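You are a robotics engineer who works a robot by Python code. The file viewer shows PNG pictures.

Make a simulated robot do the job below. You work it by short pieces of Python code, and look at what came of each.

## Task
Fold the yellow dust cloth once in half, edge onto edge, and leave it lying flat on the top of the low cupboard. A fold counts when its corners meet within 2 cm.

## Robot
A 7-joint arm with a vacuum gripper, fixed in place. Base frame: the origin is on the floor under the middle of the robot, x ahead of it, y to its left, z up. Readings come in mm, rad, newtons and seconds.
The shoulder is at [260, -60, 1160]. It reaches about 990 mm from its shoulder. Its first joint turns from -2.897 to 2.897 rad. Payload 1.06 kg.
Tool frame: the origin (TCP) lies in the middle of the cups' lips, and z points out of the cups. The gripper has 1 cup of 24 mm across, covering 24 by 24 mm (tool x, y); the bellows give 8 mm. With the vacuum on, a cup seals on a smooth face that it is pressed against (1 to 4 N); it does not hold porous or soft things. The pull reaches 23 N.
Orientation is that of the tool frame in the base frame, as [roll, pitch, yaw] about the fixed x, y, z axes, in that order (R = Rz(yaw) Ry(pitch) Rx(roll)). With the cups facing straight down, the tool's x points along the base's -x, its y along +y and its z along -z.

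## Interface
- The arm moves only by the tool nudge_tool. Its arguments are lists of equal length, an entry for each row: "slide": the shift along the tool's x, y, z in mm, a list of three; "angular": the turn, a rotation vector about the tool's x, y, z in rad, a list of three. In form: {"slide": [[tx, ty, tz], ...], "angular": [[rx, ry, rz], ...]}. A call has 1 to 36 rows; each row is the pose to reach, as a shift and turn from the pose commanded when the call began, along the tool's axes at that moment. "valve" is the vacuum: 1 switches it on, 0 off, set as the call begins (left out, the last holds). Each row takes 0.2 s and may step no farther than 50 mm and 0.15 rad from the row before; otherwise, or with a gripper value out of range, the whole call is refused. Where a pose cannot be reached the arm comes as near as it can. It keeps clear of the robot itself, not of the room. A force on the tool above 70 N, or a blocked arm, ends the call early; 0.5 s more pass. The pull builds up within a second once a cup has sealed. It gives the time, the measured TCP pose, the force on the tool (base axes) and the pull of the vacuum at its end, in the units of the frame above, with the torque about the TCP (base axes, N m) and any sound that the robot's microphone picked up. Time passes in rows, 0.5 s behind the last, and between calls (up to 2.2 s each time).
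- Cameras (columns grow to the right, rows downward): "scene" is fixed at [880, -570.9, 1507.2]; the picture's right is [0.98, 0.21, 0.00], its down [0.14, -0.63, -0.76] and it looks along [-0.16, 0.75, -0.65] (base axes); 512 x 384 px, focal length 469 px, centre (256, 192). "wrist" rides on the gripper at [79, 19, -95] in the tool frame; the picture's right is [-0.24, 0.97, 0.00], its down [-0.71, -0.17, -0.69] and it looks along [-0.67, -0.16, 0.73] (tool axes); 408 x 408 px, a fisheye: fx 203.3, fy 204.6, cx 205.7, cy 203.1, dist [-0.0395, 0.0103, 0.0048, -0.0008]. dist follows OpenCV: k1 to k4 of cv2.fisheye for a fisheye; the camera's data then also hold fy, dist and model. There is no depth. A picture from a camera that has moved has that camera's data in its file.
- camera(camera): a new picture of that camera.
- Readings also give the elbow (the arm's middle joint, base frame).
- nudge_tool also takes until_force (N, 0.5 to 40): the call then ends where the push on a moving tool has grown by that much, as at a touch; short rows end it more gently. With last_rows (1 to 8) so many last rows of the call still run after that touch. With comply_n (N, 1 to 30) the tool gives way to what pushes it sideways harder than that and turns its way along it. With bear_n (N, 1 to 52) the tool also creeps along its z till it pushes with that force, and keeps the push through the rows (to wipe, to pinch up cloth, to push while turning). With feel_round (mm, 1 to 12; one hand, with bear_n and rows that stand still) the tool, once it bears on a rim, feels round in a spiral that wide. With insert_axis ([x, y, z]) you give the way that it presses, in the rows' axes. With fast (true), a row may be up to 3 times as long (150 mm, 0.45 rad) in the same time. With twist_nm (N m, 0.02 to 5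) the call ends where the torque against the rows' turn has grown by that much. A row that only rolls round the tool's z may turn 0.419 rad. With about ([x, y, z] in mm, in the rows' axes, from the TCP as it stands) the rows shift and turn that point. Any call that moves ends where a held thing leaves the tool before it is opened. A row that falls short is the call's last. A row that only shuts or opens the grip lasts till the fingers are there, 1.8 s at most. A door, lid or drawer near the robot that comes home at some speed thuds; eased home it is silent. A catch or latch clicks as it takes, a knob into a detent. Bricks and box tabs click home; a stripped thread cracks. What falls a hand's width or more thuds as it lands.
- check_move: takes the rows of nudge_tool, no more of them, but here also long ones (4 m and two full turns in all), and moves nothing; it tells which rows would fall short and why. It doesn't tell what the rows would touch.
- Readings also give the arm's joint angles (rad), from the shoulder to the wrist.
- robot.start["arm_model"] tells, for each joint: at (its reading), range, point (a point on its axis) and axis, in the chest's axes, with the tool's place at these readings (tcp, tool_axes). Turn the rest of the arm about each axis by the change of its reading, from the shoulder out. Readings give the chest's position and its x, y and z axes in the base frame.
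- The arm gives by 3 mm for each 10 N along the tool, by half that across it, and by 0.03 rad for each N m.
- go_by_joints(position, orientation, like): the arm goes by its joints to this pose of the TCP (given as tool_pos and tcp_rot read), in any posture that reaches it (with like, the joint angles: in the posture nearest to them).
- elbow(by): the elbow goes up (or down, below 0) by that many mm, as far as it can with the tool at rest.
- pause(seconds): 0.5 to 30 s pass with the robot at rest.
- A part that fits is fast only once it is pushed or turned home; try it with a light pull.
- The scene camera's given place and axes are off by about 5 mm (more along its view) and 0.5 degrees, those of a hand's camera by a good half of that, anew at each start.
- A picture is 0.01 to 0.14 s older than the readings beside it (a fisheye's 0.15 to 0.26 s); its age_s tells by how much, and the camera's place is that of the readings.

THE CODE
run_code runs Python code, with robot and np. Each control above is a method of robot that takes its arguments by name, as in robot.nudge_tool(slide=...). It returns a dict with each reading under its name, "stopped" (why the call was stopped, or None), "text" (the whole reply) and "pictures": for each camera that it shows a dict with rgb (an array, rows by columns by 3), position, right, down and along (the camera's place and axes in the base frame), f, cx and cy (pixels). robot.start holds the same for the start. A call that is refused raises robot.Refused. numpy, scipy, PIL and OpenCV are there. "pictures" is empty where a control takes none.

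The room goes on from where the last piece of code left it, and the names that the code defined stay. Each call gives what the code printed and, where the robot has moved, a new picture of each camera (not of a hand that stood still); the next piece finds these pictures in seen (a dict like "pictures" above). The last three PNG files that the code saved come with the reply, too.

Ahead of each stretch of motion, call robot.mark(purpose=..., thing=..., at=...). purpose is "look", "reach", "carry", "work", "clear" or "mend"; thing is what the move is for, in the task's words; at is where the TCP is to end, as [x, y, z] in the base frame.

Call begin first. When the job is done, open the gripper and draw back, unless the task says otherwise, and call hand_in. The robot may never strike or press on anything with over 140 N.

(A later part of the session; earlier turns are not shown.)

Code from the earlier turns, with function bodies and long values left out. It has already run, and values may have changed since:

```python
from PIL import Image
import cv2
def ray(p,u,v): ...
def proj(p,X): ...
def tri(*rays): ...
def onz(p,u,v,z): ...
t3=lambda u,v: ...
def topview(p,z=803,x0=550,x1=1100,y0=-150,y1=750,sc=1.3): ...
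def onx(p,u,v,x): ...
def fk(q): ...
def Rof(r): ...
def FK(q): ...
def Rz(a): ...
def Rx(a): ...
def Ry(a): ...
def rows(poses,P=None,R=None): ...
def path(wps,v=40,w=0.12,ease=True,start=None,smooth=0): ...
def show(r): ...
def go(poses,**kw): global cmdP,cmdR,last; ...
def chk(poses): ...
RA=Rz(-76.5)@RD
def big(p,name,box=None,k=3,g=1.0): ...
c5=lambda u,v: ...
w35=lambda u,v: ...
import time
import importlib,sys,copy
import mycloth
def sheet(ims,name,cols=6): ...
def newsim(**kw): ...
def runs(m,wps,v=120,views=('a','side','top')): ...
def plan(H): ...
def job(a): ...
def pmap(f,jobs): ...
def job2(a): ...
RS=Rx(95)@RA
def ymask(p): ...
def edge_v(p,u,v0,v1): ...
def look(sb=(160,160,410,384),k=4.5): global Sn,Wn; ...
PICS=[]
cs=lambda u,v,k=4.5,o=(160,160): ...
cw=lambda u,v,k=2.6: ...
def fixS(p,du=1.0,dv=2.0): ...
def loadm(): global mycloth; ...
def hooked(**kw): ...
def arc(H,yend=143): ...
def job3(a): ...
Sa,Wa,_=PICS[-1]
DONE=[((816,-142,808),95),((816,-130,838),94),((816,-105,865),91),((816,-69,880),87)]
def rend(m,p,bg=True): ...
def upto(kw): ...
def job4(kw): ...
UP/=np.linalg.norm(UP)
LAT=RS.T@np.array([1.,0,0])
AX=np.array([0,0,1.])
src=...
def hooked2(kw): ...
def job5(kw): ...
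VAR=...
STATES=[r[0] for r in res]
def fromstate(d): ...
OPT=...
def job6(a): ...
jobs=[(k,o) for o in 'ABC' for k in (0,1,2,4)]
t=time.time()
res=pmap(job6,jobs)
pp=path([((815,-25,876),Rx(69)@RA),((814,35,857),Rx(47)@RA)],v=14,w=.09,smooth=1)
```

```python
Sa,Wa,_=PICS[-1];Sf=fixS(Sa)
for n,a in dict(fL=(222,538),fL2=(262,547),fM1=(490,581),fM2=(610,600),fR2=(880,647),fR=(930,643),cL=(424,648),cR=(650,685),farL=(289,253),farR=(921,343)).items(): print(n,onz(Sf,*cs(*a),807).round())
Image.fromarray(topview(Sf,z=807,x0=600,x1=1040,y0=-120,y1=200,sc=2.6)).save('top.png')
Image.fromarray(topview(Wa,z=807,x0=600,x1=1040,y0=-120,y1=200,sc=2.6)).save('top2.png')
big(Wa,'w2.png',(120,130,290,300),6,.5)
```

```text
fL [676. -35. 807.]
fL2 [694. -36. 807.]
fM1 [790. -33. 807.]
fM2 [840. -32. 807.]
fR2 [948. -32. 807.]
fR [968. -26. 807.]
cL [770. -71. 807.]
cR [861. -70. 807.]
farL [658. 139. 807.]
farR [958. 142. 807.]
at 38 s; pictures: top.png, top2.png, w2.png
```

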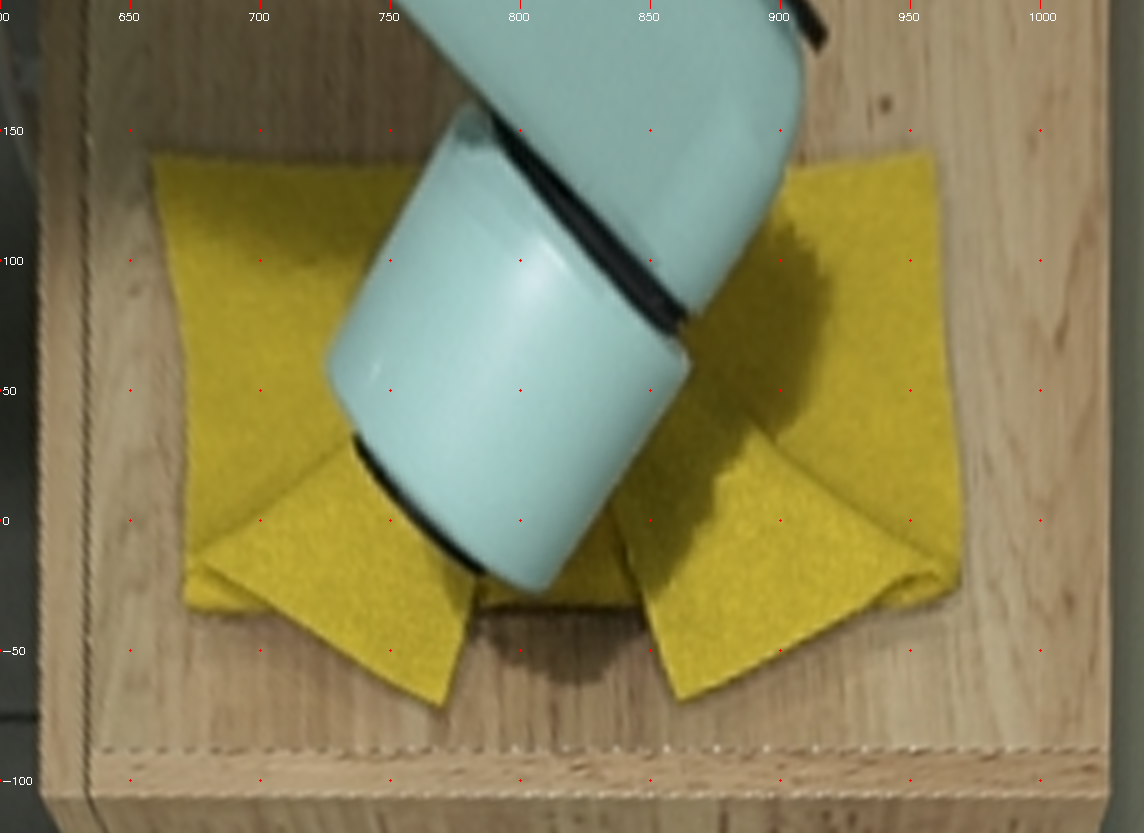

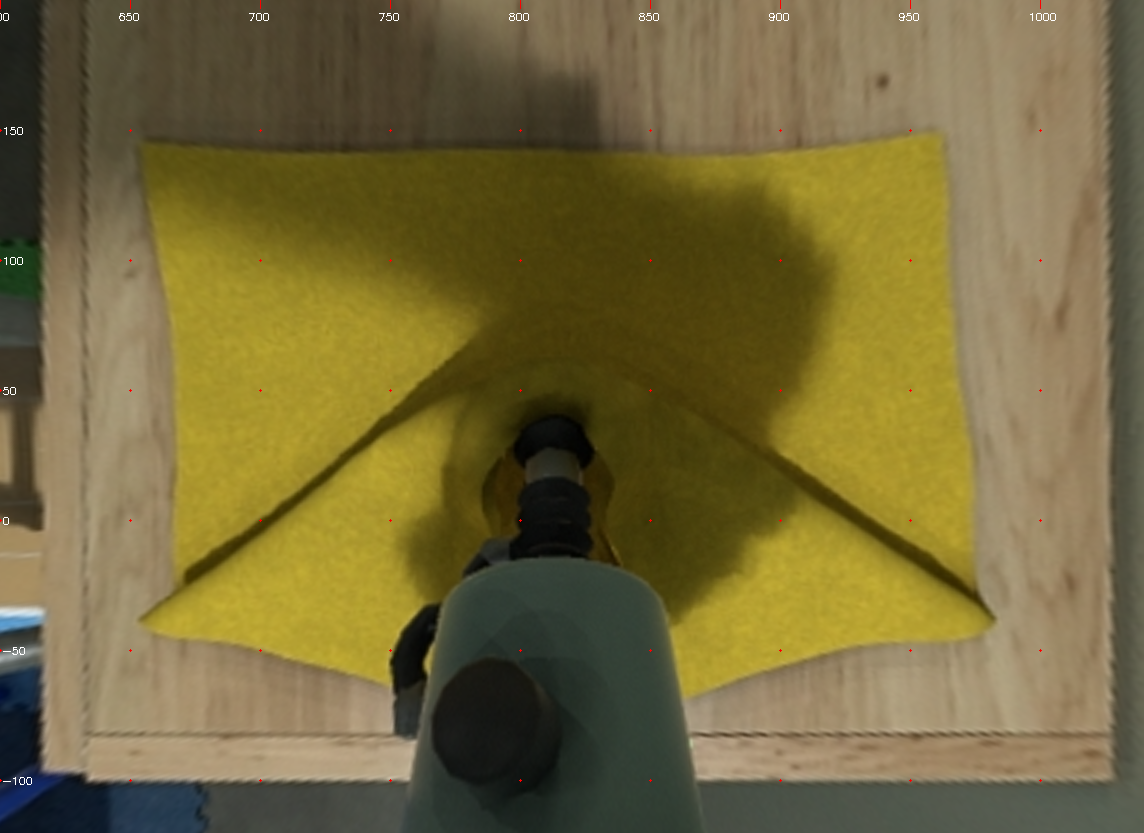

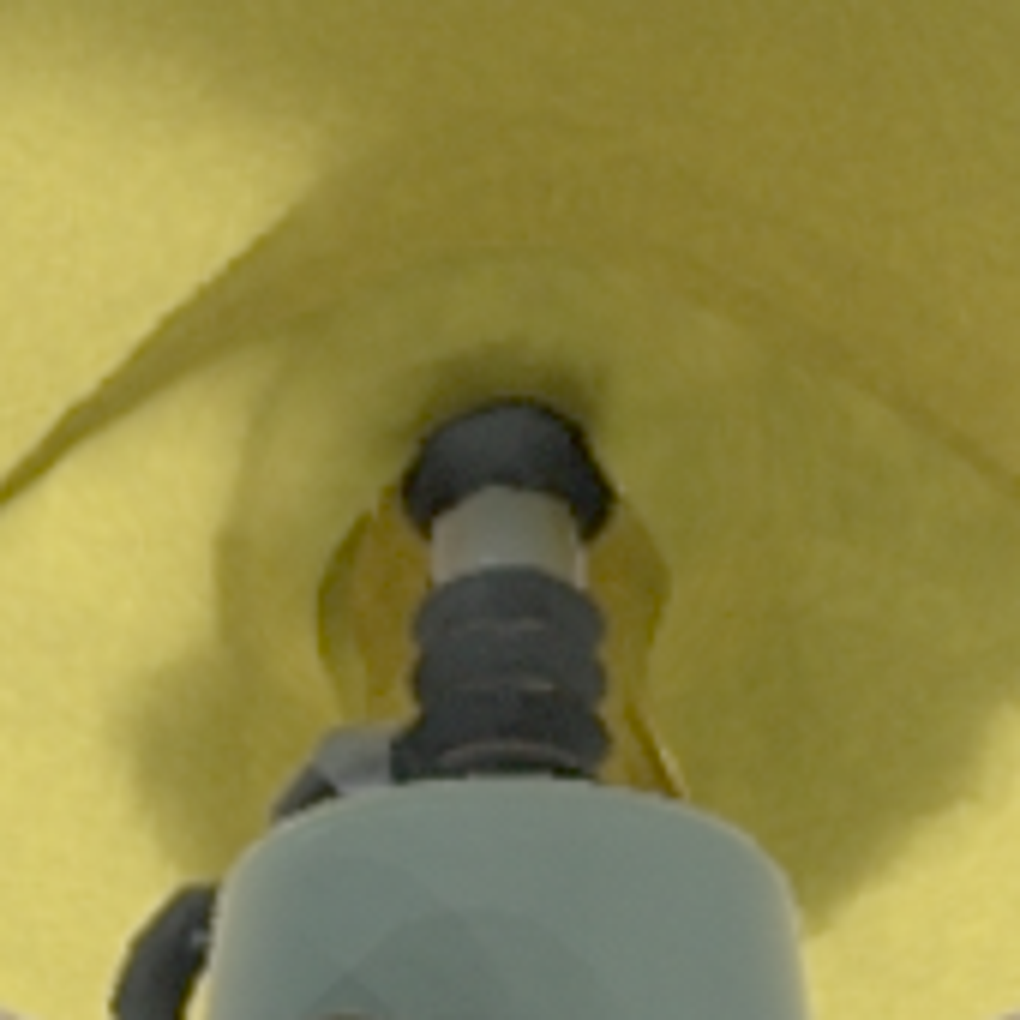

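```python
DONE2=[((815,-25,876),69),((814,37,857),47)]
def hooked3(kw,keep=True):
    m=newsim(over=58,**kw);i=m.n//2;h=m.h;cyl=m.cyl;m.cyl=[(1,-200,-210)]
    o=np.array([-10*AX+8*UP]);m.put(m.X[i]-RS@o[0],RS);m.pin=(np.array([i]),o)
    m.move((816,-130,768),RS,.3);m.move((816,-142,784),RS,.2)
    ids=np.array([i-1,i,i+1,i+m.n]);o0=(m.X[ids]-m.P)@m.R
    o1=np.array([-11*AX-.8*h*LAT+(9-.6*h)*UP,-12*AX+9*UP,-11*AX+.8*h*LAT+(9-.6*h)*UP,(-12+.8*h)*AX+(9+.6*h)*UP])
    for k,(P,ph) in enumerate(DONE):
        for j in range(4):
            f=min(1,(k*4+j+1)/8);m.pin=(ids,o0+(o1-o0)*f)
            if j==0: P0=m.P.copy()
            m.move(P0+(np.array(P)-P0)*(j+1)/4,Rx(ph)@RA if j==3 else None,.09)
        if k==0: m.cyl=cyl
    m.wait(.15);c1=m.X[[0,m.n-1]].round().tolist()
    for P,ph in DONE2: m.move(P,Rx(ph)@RA,np.linalg.norm(P-m.P)/80)
    m.wait(.3);return m,c1
def job7(kw):
    m,c1=hooked3(kw);im=cv2.resize(rend(m,Sf)[200:330,190:390],None,fx=2,fy=2);cv2.putText(im,str(list(kw.values())),(3,12),0,.45,(0,0,0),1);return m.__dict__,im,c1
VAR=[dict(c=c,mut=.45,muc=.6,n=21,shear=sh) for c in (21,18,15) for sh in (.005,.03,.12,.5)]
t=time.time();res=pmap(job7,VAR);STATES=[r[0] for r in res]
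for kw,r in zip(VAR,res): print(kw,r[2],r[0]['X'][[0,kw['n']-1]].round().tolist())
sheet([r[1] for r in res],'sim5.png',4);print(time.time()-t)
```

```text
{'c': 21, 'mut': 0.45, 'muc': 0.6, 'n': 21, 'shear': 0.005} [[703.0, -146.0, 835.0], [930.0, -145.0, 836.0]] [[684.0, 51.0, 809.0], [942.0, 55.0, 808.0]]
{'c': 21, 'mut': 0.45, 'muc': 0.6, 'n': 21, 'shear': 0.03} [[739.0, -115.0, 781.0], [892.0, -114.0, 781.0]] [[703.0, -34.0, 812.0], [927.0, -36.0, 816.0]]
{'c': 21, 'mut': 0.45, 'muc': 0.6, 'n': 21, 'shear': 0.12} [[738.0, -114.0, 785.0], [893.0, -118.0, 786.0]] [[665.0, 36.0, 853.0], [963.0, 45.0, 852.0]]
{'c': 21, 'mut': 0.45, 'muc': 0.6, 'n': 21, 'shear': 0.5} [[733.0, -124.0, 795.0], [898.0, -125.0, 795.0]] [[664.0, 38.0, 863.0], [963.0, 45.0, 861.0]]
{'c': 18, 'mut': 0.45, 'muc': 0.6, 'n': 21, 'shear': 0.005} [[732.0, -107.0, 777.0], [901.0, -126.0, 789.0]] [[758.0, -73.0, 810.0], [862.0, -77.0, 804.0]]
{'c': 18, 'mut': 0.45, 'muc': 0.6, 'n': 21, 'shear': 0.03} [[736.0, -111.0, 775.0], [896.0, -106.0, 774.0]] [[742.0, -63.0, 805.0], [924.0, -34.0, 823.0]]
{'c': 18, 'mut': 0.45, 'muc': 0.6, 'n': 21, 'shear': 0.12} [[738.0, -109.0, 782.0], [893.0, -109.0, 782.0]] [[666.0, 45.0, 851.0], [960.0, 54.0, 851.0]]
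{'c': 18, 'mut': 0.45, 'muc': 0.6, 'n': 21, 'shear': 0.5} [[735.0, -120.0, 791.0], [893.0, -113.0, 787.0]] [[677.0, 0.0, 820.0], [950.0, 9.0, 813.0]]
{'c': 15, 'mut': 0.45, 'muc': 0.6, 'n': 21, 'shear': 0.005} [[732.0, -106.0, 775.0], [899.0, -106.0, 774.0]] [[754.0, -70.0, 804.0], [859.0, -75.0, 804.0]]
{'c': 15, 'mut': 0.45, 'muc': 0.6, 'n': 21, 'shear': 0.03} [[735.0, -112.0, 776.0], [896.0, -110.0, 775.0]] [[773.0, -75.0, 804.0], [878.0, -63.0, 813.0]]
{'c': 15, 'mut': 0.45, 'muc': 0.6, 'n': 21, 'shear': 0.12} [[738.0, -107.0, 781.0], [891.0, -107.0, 781.0]] [[680.0, 1.0, 812.0], [950.0, 8.0, 812.0]]
{'c': 15, 'mut': 0.45, 'muc': 0.6, 'n': 21, 'shear': 0.5} [[736.0, -119.0, 789.0], [893.0, -116.0, 789.0]] [[678.0, 8.0, 812.0], [951.0, 11.0, 812.0]]
72.6831305027008
at 38 s; pictures: sim5.png
```

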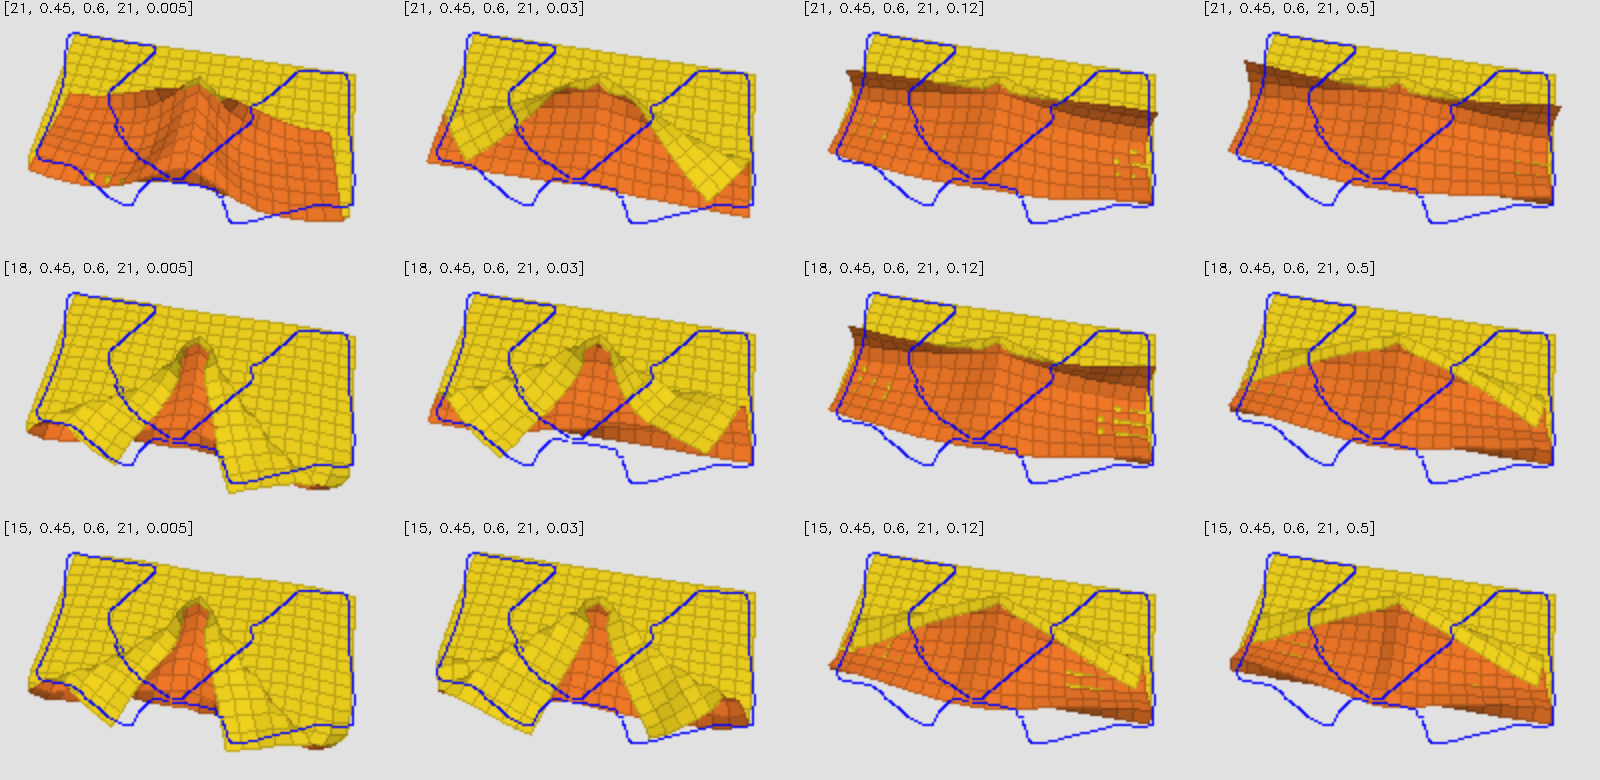

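```python
src=open('mycloth.py').read()
src=src.replace("diag=0):","diag=0,comp=1.,k=8e5):").replace("k=8e5;s.k=","s.comp=comp;s.k=")
src=src.replace("F=-(s.DT@(e*(s.k*(1-s.l0/l))[:,None]))","st=1-s.l0/l;st=np.where(st<0,st*s.comp,st);F=-(s.DT@(e*(s.k*st)[:,None]))")
open('mycloth.py','w').write(src);loadm()
VAR=[dict(c=c,mut=.45,muc=mc,n=21,shear=sh,comp=cp) for c,mc in ((20,.6),(17,.6),(20,1.1)) for sh,cp in ((.5,.01),(.5,.04),(.08,.03),(.08,.15))]
t=time.time();res=pmap(job7,VAR);STATES2=[r[0] for r in res];VAR2=VAR
for kw,r in zip(VAR,res): print(kw,r[2],r[0]['X'][[0,kw['n']-1]].round().tolist())
sheet([r[1] for r in res],'sim6.png',4);print(time.time()-t)
```

```text
{'c': 20, 'mut': 0.45, 'muc': 0.6, 'n': 21, 'shear': 0.5, 'comp': 0.01} [[738.0, -120.0, 775.0], [894.0, -120.0, 775.0]] [[797.0, -77.0, 804.0], [829.0, -78.0, 804.0]]
{'c': 20, 'mut': 0.45, 'muc': 0.6, 'n': 21, 'shear': 0.5, 'comp': 0.04} [[737.0, -118.0, 775.0], [895.0, -118.0, 775.0]] [[776.0, -76.0, 804.0], [960.0, 21.0, 844.0]]
{'c': 20, 'mut': 0.45, 'muc': 0.6, 'n': 21, 'shear': 0.08, 'comp': 0.03} [[736.0, -112.0, 773.0], [895.0, -114.0, 774.0]] [[773.0, -73.0, 804.0], [840.0, -75.0, 804.0]]
{'c': 20, 'mut': 0.45, 'muc': 0.6, 'n': 21, 'shear': 0.08, 'comp': 0.15} [[736.0, -111.0, 774.0], [896.0, -110.0, 773.0]] [[768.0, -73.0, 804.0], [858.0, -73.0, 804.0]]
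{'c': 17, 'mut': 0.45, 'muc': 0.6, 'n': 21, 'shear': 0.5, 'comp': 0.01} [[738.0, -112.0, 772.0], [894.0, -112.0, 772.0]] [[795.0, -76.0, 804.0], [833.0, -77.0, 804.0]]
{'c': 17, 'mut': 0.45, 'muc': 0.6, 'n': 21, 'shear': 0.5, 'comp': 0.04} [[737.0, -113.0, 773.0], [894.0, -109.0, 772.0]] [[776.0, -75.0, 804.0], [909.0, -50.0, 804.0]]
{'c': 17, 'mut': 0.45, 'muc': 0.6, 'n': 21, 'shear': 0.08, 'comp': 0.03} [[736.0, -109.0, 772.0], [896.0, -108.0, 772.0]] [[765.0, -70.0, 804.0], [853.0, -72.0, 804.0]]
{'c': 17, 'mut': 0.45, 'muc': 0.6, 'n': 21, 'shear': 0.08, 'comp': 0.15} [[736.0, -111.0, 774.0], [896.0, -110.0, 774.0]] [[734.0, -62.0, 804.0], [852.0, -76.0, 804.0]]
{'c': 20, 'mut': 0.45, 'muc': 1.1, 'n': 21, 'shear': 0.5, 'comp': 0.01} [[738.0, -120.0, 775.0], [894.0, -120.0, 775.0]] [[790.0, -77.0, 804.0], [836.0, -79.0, 804.0]]
{'c': 20, 'mut': 0.45, 'muc': 1.1, 'n': 21, 'shear': 0.5, 'comp': 0.04} [[737.0, -118.0, 775.0], [895.0, -118.0, 775.0]] [[737.0, -60.0, 804.0], [931.0, -31.0, 809.0]]
{'c': 20, 'mut': 0.45, 'muc': 1.1, 'n': 21, 'shear': 0.08, 'comp': 0.03} [[736.0, -112.0, 773.0], [895.0, -114.0, 774.0]] [[777.0, -74.0, 804.0], [860.0, -72.0, 804.0]]
{'c': 20, 'mut': 0.45, 'muc': 1.1, 'n': 21, 'shear': 0.08, 'comp': 0.15} [[736.0, -111.0, 774.0], [896.0, -110.0, 773.0]] [[763.0, -70.0, 804.0], [861.0, -72.0, 804.0]]
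113.55554342269897
at 38 s; pictures: sim6.png
```

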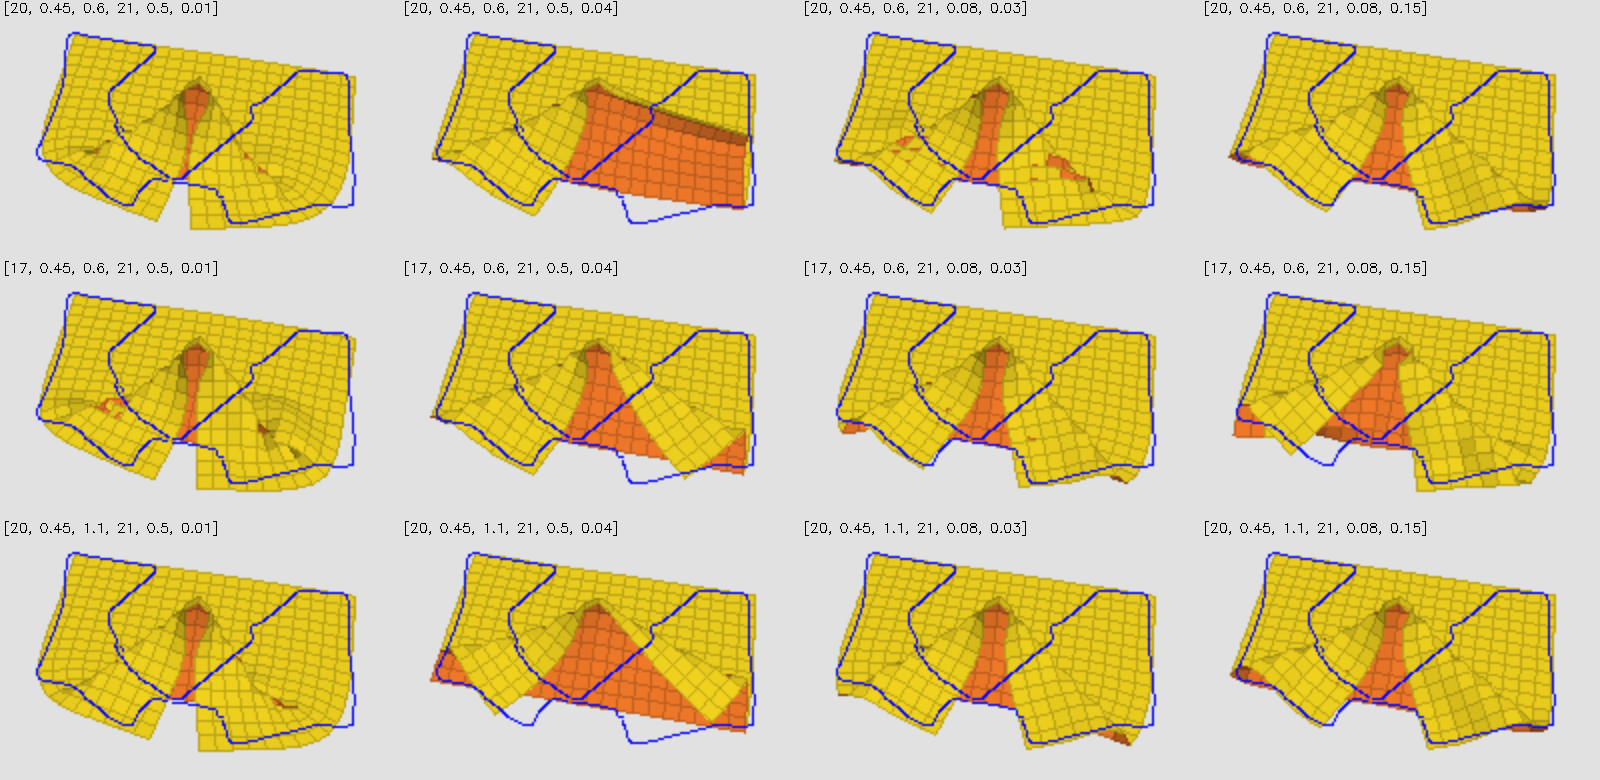

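```python
OPT=dict(
 plain=[(814,75,842,28,0,.5),(814,112,824,5,0,.5)],
 back=[(814,70,850,10,0,.5),(814,122,835,-28,0,.6)],
 low=[(814,45,825,20,0,.4),(814,115,822,0,0,.8)],
 high=[(814,45,905,20,0,.5),(814,90,875,-10,0,.5),(814,120,825,-20,0,.6)],
 quick=[(814,75,850,30,0,.1),(814,118,825,20,0,.1),(814,118,825,20,0,.3)],
 side=[(770,70,845,28,0,.6),(858,80,840,20,0,.9),(814,112,824,5,0,.6)],
)
def job8(a):
    k,o=a;m=fromstate(STATES2[k]);ims=[]
    for i,(x,y,z,ph,yw,T) in enumerate(OPT[o]): m.move((x,y,z),Rz(yw)@Rx(ph)@RA,T)
    m.wait(.3);ims.append(m.draw('top',size=200,label=f'{k}{o}'))
    m.pin=None;m.cyl=[(1,-200,-210)];m.wait(.5);ims.append(m.draw('top',size=200))
    return m.corners()[:,:2].tolist(),round(m.X[-5,1]),ims
jobs=[(k,o) for o in OPT for k in (3,11,2,6)]
t=time.time();res=pmap(job8,jobs)
for j,r in zip(jobs,res): print(j,r[:2])
sheet([im for r in res for im in r[2]],'sim7.png',8);print(time.time()-t)
```

```text
(3, 'plain') ([[-0.0, -30.0], [-125.0, -146.0]], 148)
(11, 'plain') ([[125.0, -169.0], [-132.0, -178.0]], 158)
(2, 'plain') ([[145.0, -215.0], [-148.0, -162.0]], 149)
(6, 'plain') ([[154.0, -159.0], [-155.0, -188.0]], 152)
(3, 'back') ([[-2.0, -0.0], [-131.0, -149.0]], 149)
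(11, 'back') ([[126.0, -160.0], [-126.0, -163.0]], 156)
(2, 'back') ([[147.0, -185.0], [-153.0, -154.0]], 152)
(6, 'back') ([[142.0, -166.0], [-155.0, -165.0]], 150)
(3, 'low') ([[113.0, -170.0], [-131.0, -174.0]], 158)
(11, 'low') ([[110.0, -201.0], [-119.0, -196.0]], 180)
(2, 'low') ([[155.0, -193.0], [-144.0, -186.0]], 170)
(6, 'low') ([[161.0, -169.0], [-160.0, -180.0]], 163)
(3, 'high') ([[-1.0, -1.0], [-132.0, -107.0]], 144)
(11, 'high') ([[82.0, -74.0], [-139.0, -149.0]], 145)
(2, 'high') ([[137.0, -146.0], [-149.0, -161.0]], 145)
(6, 'high') ([[166.0, -152.0], [-153.0, -145.0]], 144)
(3, 'quick') ([[-1.0, -2.0], [-107.0, -157.0]], 157)
(11, 'quick') ([[125.0, -177.0], [-104.0, -97.0]], 164)
(2, 'quick') ([[161.0, -151.0], [-149.0, -163.0]], 152)
(6, 'quick') ([[163.0, -175.0], [-157.0, -163.0]], 146)
(3, 'side') ([[120.0, -171.0], [-6.0, 2.0]], 150)
(11, 'side') ([[114.0, -155.0], [-116.0, -191.0]], 163)
(2, 'side') ([[157.0, -168.0], [-151.0, -163.0]], 149)
(6, 'side') ([[101.0, -130.0], [-148.0, -166.0]], 149)
125.04505586624146
at 38 s; pictures: sim7.png
```

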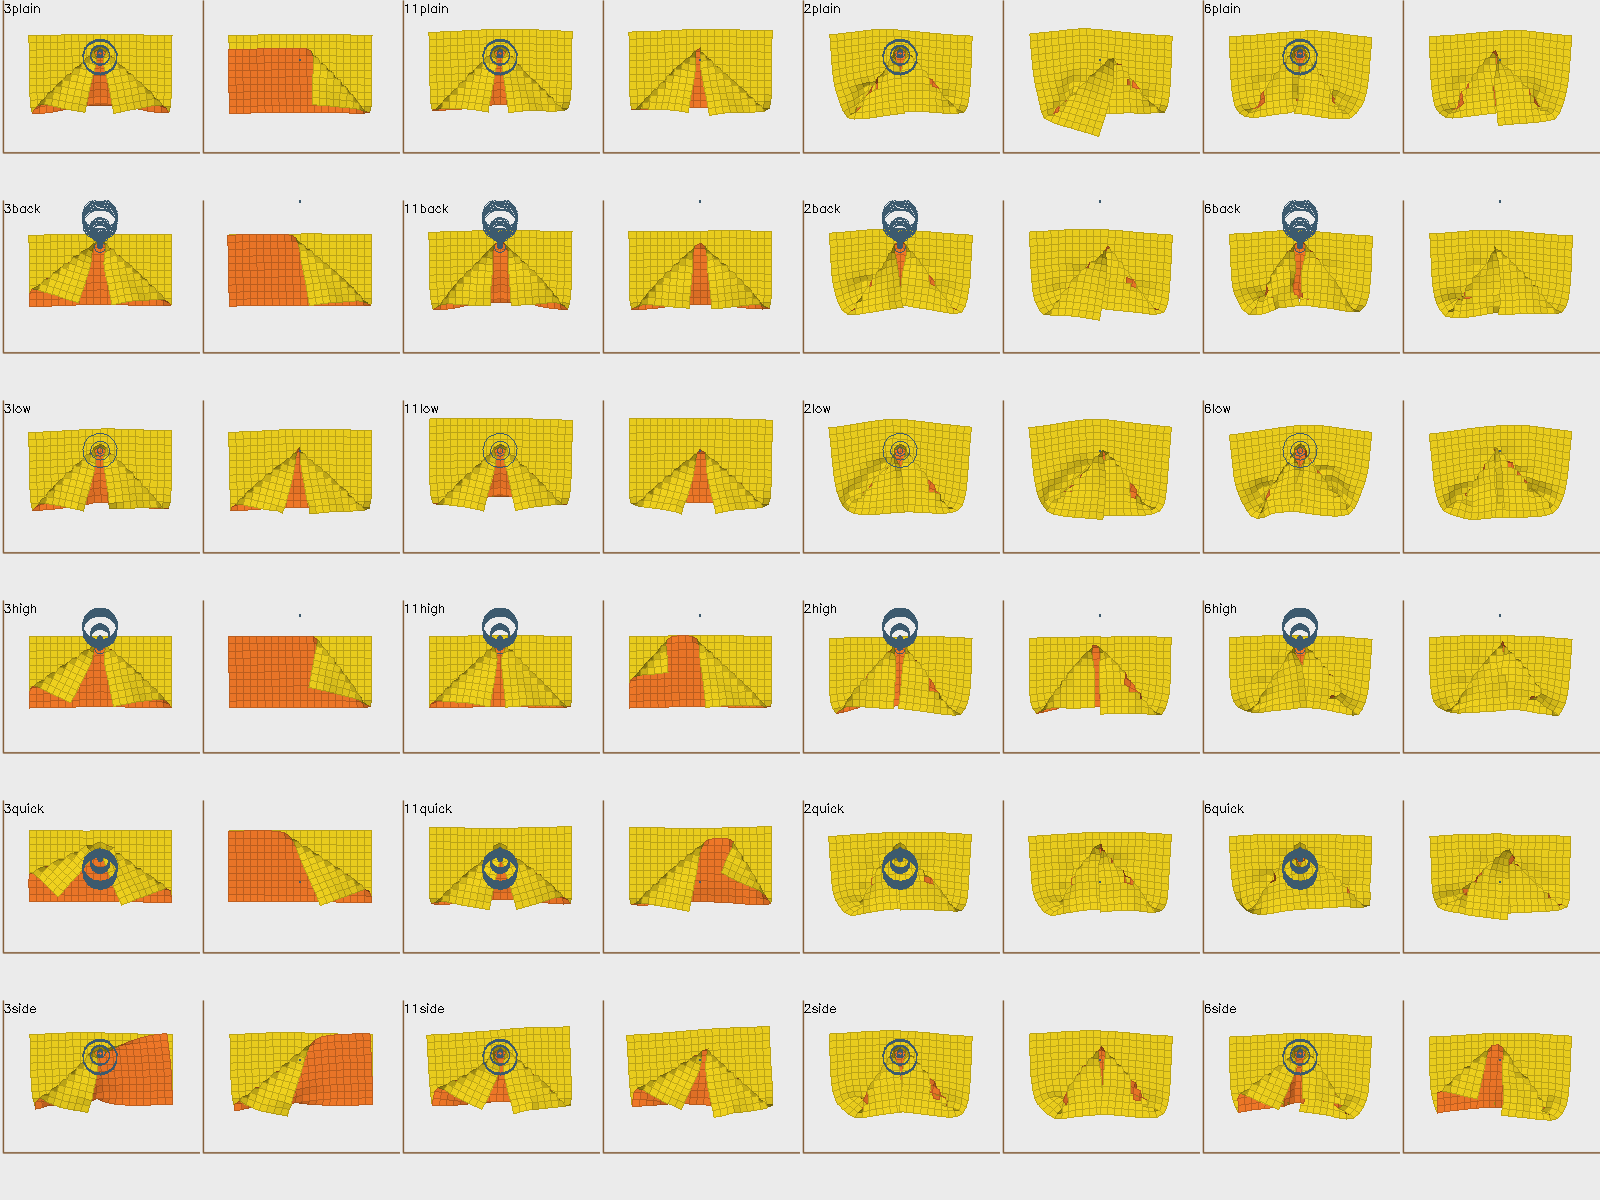

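```python
src=open('mycloth.py').read()
src=src.replace("k=8e5):","k=8e5,nl=1.):")
src=src.replace("        s.Q=np.stack","        s.nl=nl;s.AB=sp.vstack([A,B]).tocsr();s.ABT=(s.AB.T*(G*c**3/h**4)).tocsr()\n        s.Q=np.stack")
src=src.replace("        F[:,2]-=G*s.m[:,0]\n","""        F[:,2]-=G*s.m[:,0]
        if getattr(s,'nl',1)>1:
            d=s.AB@X;q=np.clip(nrm(d)/(2*s.h),1e-4,.995);F-=s.ABT@(d*(np.minimum(np.arcsin(q)/(q*np.sqrt(1-q*q)),s.nl)-1)[:,None])
""")
open('mycloth.py','w').write(src);loadm()
VAR=[dict(c=c,mut=.45,muc=mc,n=21,shear=sh,comp=cp,nl=nl) for c,mc,nl in ((20,.6,2.5),(17,.6,2.5),(18,1.,2.5)) for sh,cp in ((.5,.015),(.08,.03),(.08,.12),(.03,.2))]
t=time.time();res=pmap(job7,VAR);STATES3=[r[0] for r in res];VAR3=VAR
for kw,r in zip(VAR,res): print(kw,r[2],r[0]['X'][[0,kw['n']-1]].round().tolist(),r[0]['X'][::21,2].max().round())
sheet([r[1] for r in res],'sim8.png',4);print(time.time()-t)
big(Sa,'s2.png',(195,235,385,325),8)
```

```text
{'c': 20, 'mut': 0.45, 'muc': 0.6, 'n': 21, 'shear': 0.5, 'comp': 0.015, 'nl': 2.5} [[737.0, -117.0, 774.0], [895.0, -117.0, 774.0]] [[792.0, -80.0, 804.0], [840.0, -78.0, 804.0]] 804.0
{'c': 20, 'mut': 0.45, 'muc': 0.6, 'n': 21, 'shear': 0.08, 'comp': 0.03, 'nl': 2.5} [[736.0, -114.0, 774.0], [895.0, -115.0, 774.0]] [[793.0, -77.0, 804.0], [837.0, -78.0, 804.0]] 804.0
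{'c': 20, 'mut': 0.45, 'muc': 0.6, 'n': 21, 'shear': 0.08, 'comp': 0.12, 'nl': 2.5} [[736.0, -110.0, 773.0], [895.0, -113.0, 774.0]] [[771.0, -74.0, 804.0], [858.0, -75.0, 804.0]] 830.0
{'c': 20, 'mut': 0.45, 'muc': 0.6, 'n': 21, 'shear': 0.03, 'comp': 0.2, 'nl': 2.5} [[734.0, -111.0, 775.0], [897.0, -107.0, 774.0]] [[770.0, -77.0, 804.0], [859.0, -76.0, 804.0]] 826.0
{'c': 17, 'mut': 0.45, 'muc': 0.6, 'n': 21, 'shear': 0.5, 'comp': 0.015, 'nl': 2.5} [[737.0, -110.0, 772.0], [895.0, -111.0, 772.0]] [[788.0, -77.0, 804.0], [840.0, -77.0, 804.0]] 805.0
{'c': 17, 'mut': 0.45, 'muc': 0.6, 'n': 21, 'shear': 0.08, 'comp': 0.03, 'nl': 2.5} [[736.0, -108.0, 772.0], [895.0, -107.0, 772.0]] [[792.0, -75.0, 804.0], [835.0, -76.0, 804.0]] 807.0
{'c': 17, 'mut': 0.45, 'muc': 0.6, 'n': 21, 'shear': 0.08, 'comp': 0.12, 'nl': 2.5} [[736.0, -109.0, 773.0], [896.0, -110.0, 773.0]] [[772.0, -77.0, 804.0], [855.0, -76.0, 804.0]] 821.0
{'c': 17, 'mut': 0.45, 'muc': 0.6, 'n': 21, 'shear': 0.03, 'comp': 0.2, 'nl': 2.5} [[734.0, -108.0, 774.0], [897.0, -110.0, 774.0]] [[760.0, -74.0, 804.0], [872.0, -72.0, 804.0]] 829.0
{'c': 18, 'mut': 0.45, 'muc': 1.0, 'n': 21, 'shear': 0.5, 'comp': 0.015, 'nl': 2.5} [[737.0, -113.0, 773.0], [895.0, -113.0, 773.0]] [[788.0, -77.0, 804.0], [840.0, -77.0, 804.0]] 805.0
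{'c': 18, 'mut': 0.45, 'muc': 1.0, 'n': 21, 'shear': 0.08, 'comp': 0.03, 'nl': 2.5} [[736.0, -112.0, 773.0], [895.0, -112.0, 773.0]] [[788.0, -76.0, 804.0], [842.0, -77.0, 804.0]] 805.0
{'c': 18, 'mut': 0.45, 'muc': 1.0, 'n': 21, 'shear': 0.08, 'comp': 0.12, 'nl': 2.5} [[736.0, -110.0, 773.0], [895.0, -112.0, 774.0]] [[771.0, -72.0, 804.0], [859.0, -72.0, 804.0]] 829.0
{'c': 18, 'mut': 0.45, 'muc': 1.0, 'n': 21, 'shear': 0.03, 'comp': 0.2, 'nl': 2.5} [[734.0, -110.0, 774.0], [897.0, -109.0, 774.0]] [[782.0, -78.0, 804.0], [862.0, -76.0, 804.0]] 809.0
92.84308576583862
at 38 s; pictures: sim8.png, s2.png
```

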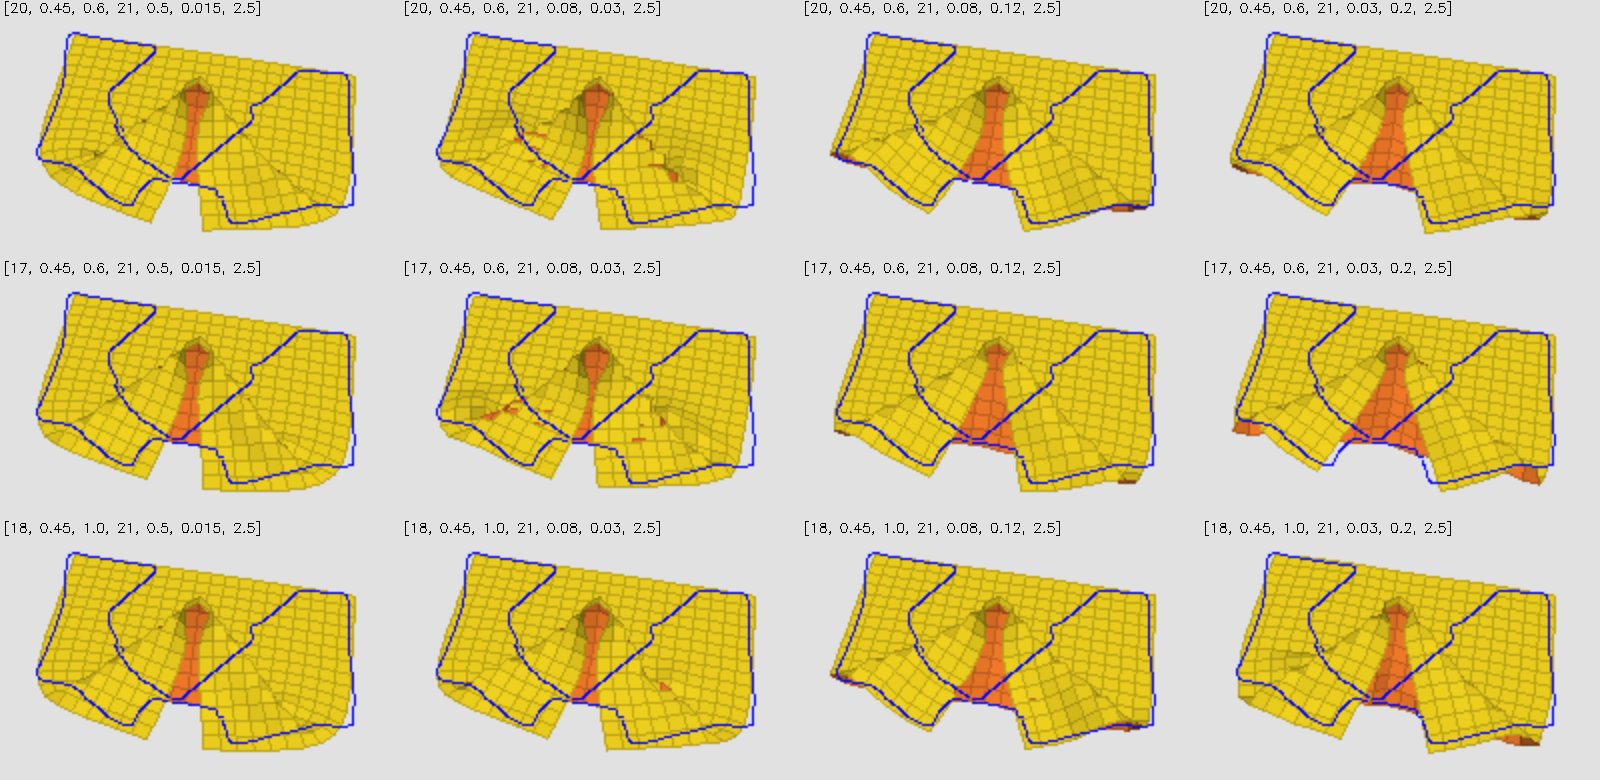

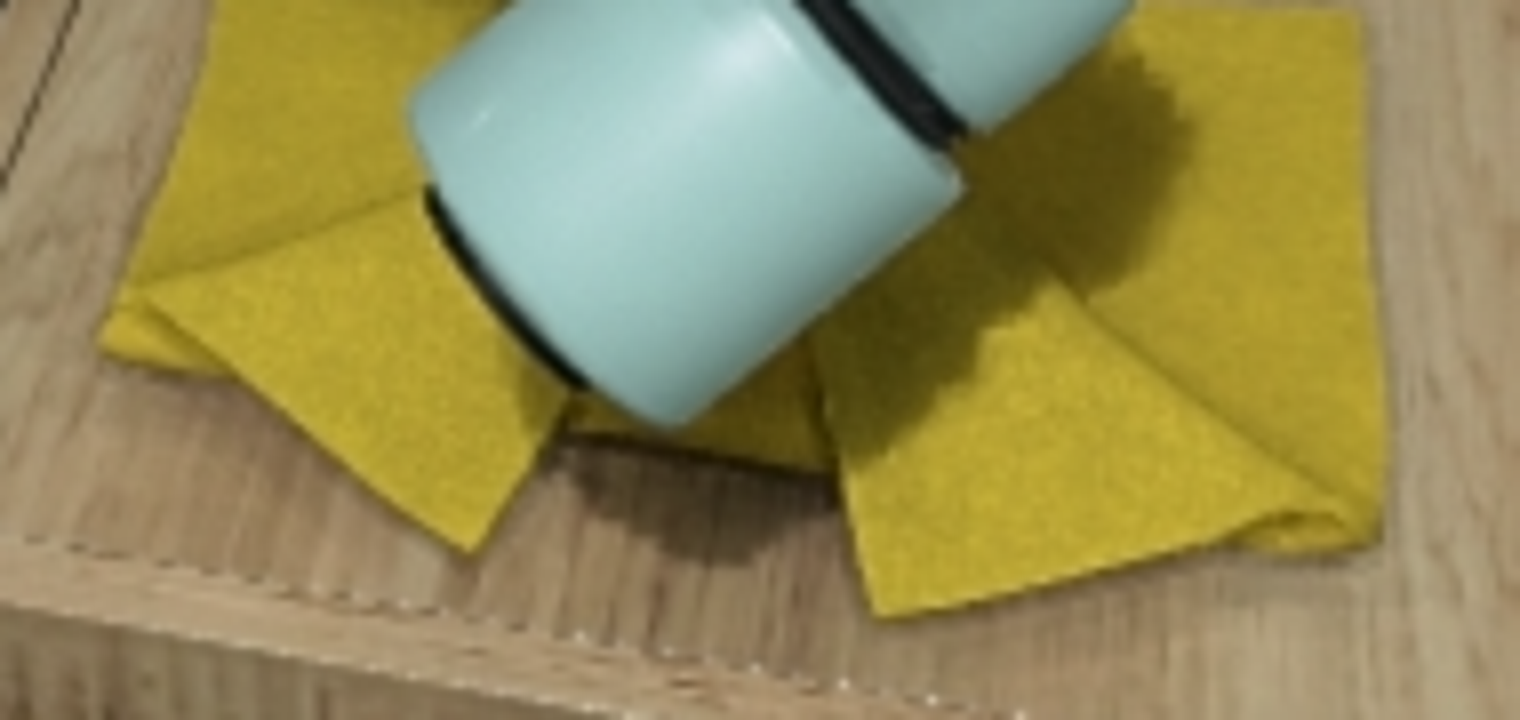

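```python
OPT=dict(
 plain=[(814,75,850,35,0,.5),(814,108,828,25,0,.5)],
 back=[(814,80,865,10,0,.5),(814,122,835,-28,0,.6)],
 high=[(814,45,912,20,0,.5),(814,90,885,-15,0,.5),(814,122,828,-25,0,.6)],
 quick=[(814,75,860,30,0,.1),(814,118,830,10,0,.1),(814,118,830,10,0,.3)],
 side=[(770,60,865,28,0,.6),(858,60,865,20,0,.9),(814,115,830,0,0,.6)],
 yaw=[(814,75,865,40,60,.7),(814,85,860,40,-60,1.),(814,115,830,0,0,.6)],
)
def job8(a):
    k,o=a;m=fromstate(STATES3[k]);ims=[]
    for i,(x,y,z,ph,yw,T) in enumerate(OPT[o]): m.move((x,y,z),Rz(yw)@Rx(ph)@RA,T)
    m.wait(.3);ims.append(m.draw('top',size=200,label=f'{k}{o}'))
    m.pin=None;m.cyl=[(1,-200,-210)];m.wait(.5);ims.append(m.draw('top',size=200))
    return m.corners()[:,:2].tolist(),round(m.X[-5,1]),ims
jobs=[(k,o) for o in OPT for k in (2,10,6,3)]
t=time.time();res=pmap(job8,jobs)
for j,r in zip(jobs,res): print(j,r[:2])
sheet([im for r in res for im in r[2]],'sim9.png',8);print(time.time()-t)
```

```text
(2, 'plain') ([[-0.0, -6.0], [-107.0, -84.0]], 143)
(10, 'plain') ([[113.0, -107.0], [-119.0, -124.0]], 145)
(6, 'plain') ([[112.0, -120.0], [-126.0, -177.0]], 147)
(3, 'plain') ([[123.0, -173.0], [-94.0, -82.0]], 143)
(2, 'back') ([[60.0, -38.0], [-145.0, -141.0]], 145)
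(10, 'back') ([[127.0, -132.0], [-131.0, -145.0]], 147)
(6, 'back') ([[143.0, -125.0], [-144.0, -140.0]], 147)
(3, 'back') ([[134.0, -109.0], [-143.0, -142.0]], 143)
(2, 'high') ([[142.0, -155.0], [-143.0, -141.0]], 142)
(10, 'high') ([[142.0, -143.0], [-153.0, -144.0]], 143)
(6, 'high') ([[145.0, -146.0], [-0.0, 0.0]], 145)
(3, 'high') ([[120.0, -92.0], [-148.0, -132.0]], 143)
(2, 'quick') ([[128.0, -98.0], [-146.0, -152.0]], 149)
(10, 'quick') ([[126.0, -149.0], [-156.0, -158.0]], 154)
(6, 'quick') ([[130.0, -118.0], [-147.0, -158.0]], 151)
(3, 'quick') ([[88.0, -77.0], [-149.0, -180.0]], 147)
(2, 'side') ([[164.0, -147.0], [-4.0, 1.0]], 146)
(10, 'side') ([[147.0, -151.0], [-105.0, -97.0]], 143)
(6, 'side') ([[146.0, -150.0], [-143.0, -149.0]], 143)
(3, 'side') ([[148.0, -151.0], [-110.0, -86.0]], 144)
(2, 'yaw') ([[46.0, -30.0], [-129.0, -144.0]], 143)
(10, 'yaw') ([[129.0, -167.0], [-130.0, -165.0]], 154)
(6, 'yaw') ([[138.0, -157.0], [-115.0, -166.0]], 150)
(3, 'yaw') ([[158.0, -193.0], [12.0, -15.0]], 143)
115.48067331314087
at 38 s; pictures: sim9.png
```

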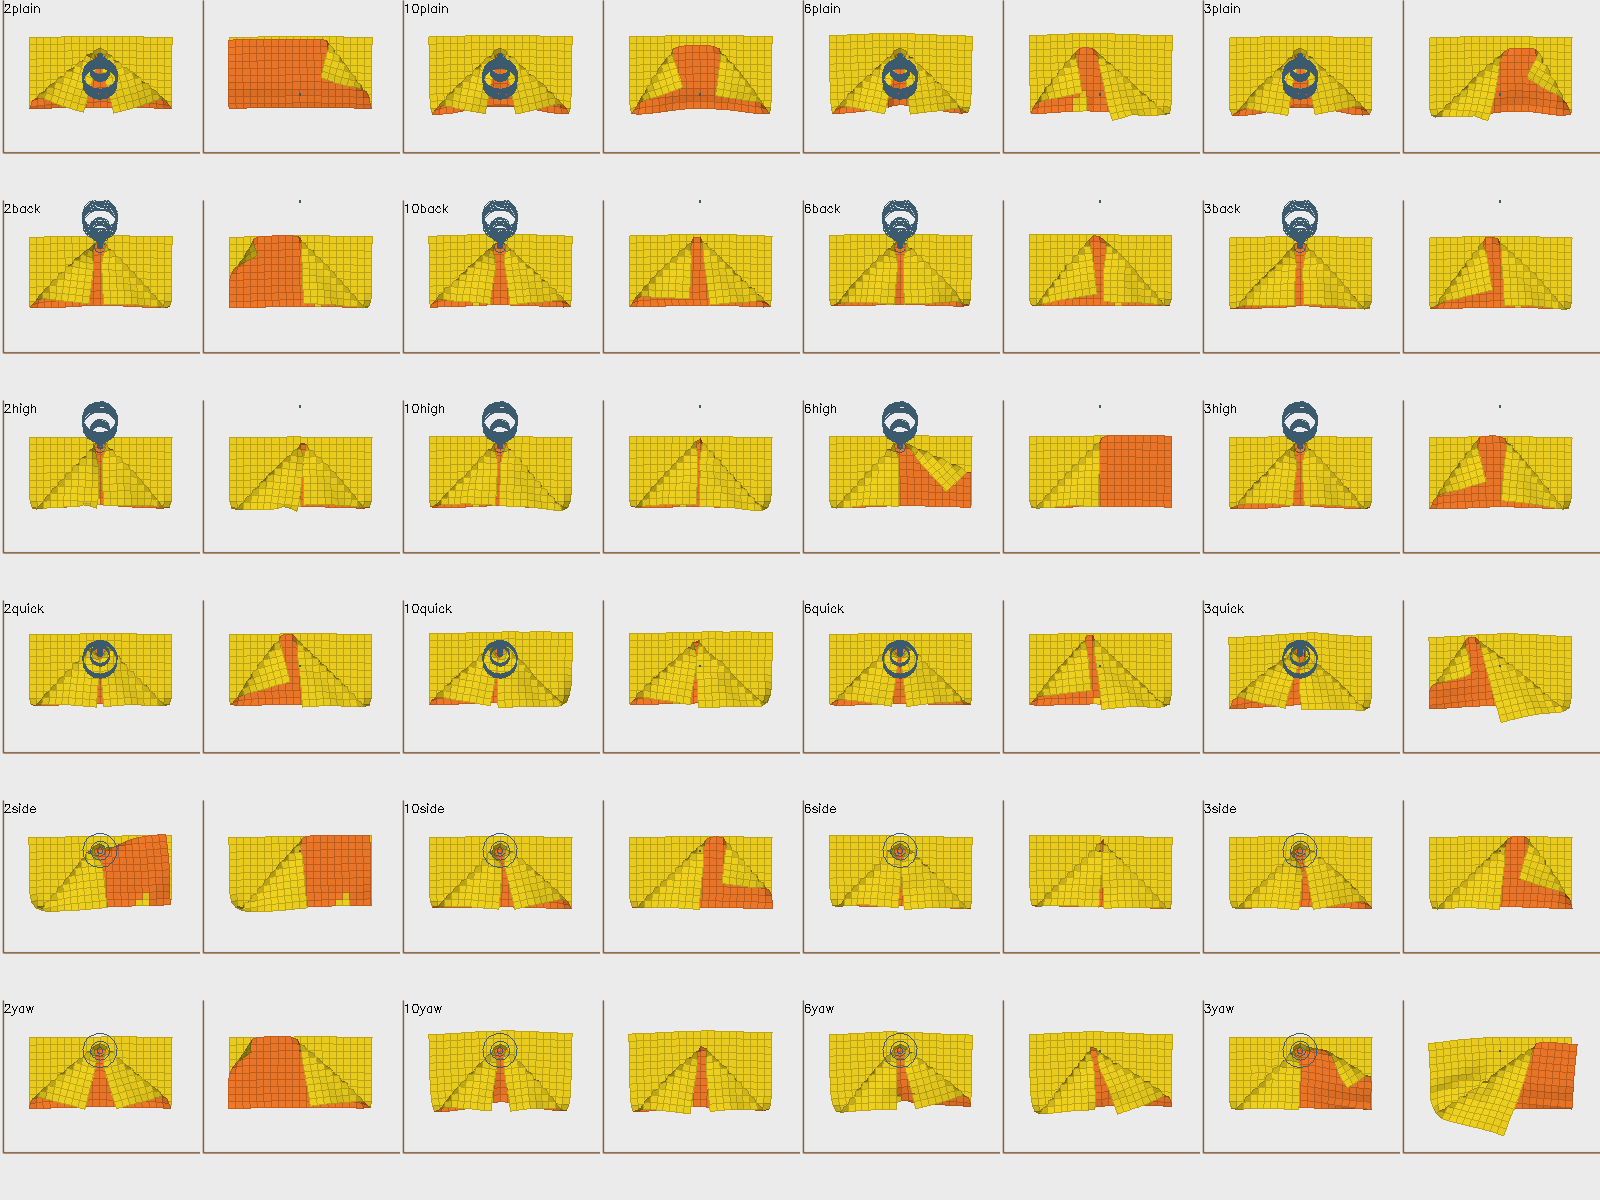

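```python
robot.mark(purpose="work",thing="yellow dust cloth",at=[813,100,836])
pp=path([((813,72,850),Rx(37)@RA),((813,98,837),Rx(30)@RA)],v=12,w=.08,smooth=1)
print(len(pp));r=go(pp);look()
def tops(z=807,y0=-120,y1=200,sc=2.4):
    Image.fromarray(np.vstack([topview(fixS(Sn),z=z,x0=600,x1=1040,y0=y0,y1=y1,sc=sc),topview(Wn,z=z,x0=600,x1=1040,y0=y0,y1=y1,sc=sc)])).save('top.png')
tops()
```

```text
8
t 40.6 pos [812.4, 98.6, 837.1] zaxis [ 0.001  0.501 -0.866] F [-0.3, -0.7, -0.2] T [0.01, -0.02, 0.01] pull 0.1 stop None
  q [-0.021, 1.011, 0.248, 1.656, 0.689, 0.492, 0.862] elbow [630.0, -40.3, 1346.1]
at 41 s; pictures: scene, wrist, s.png, w.png, top.png
```

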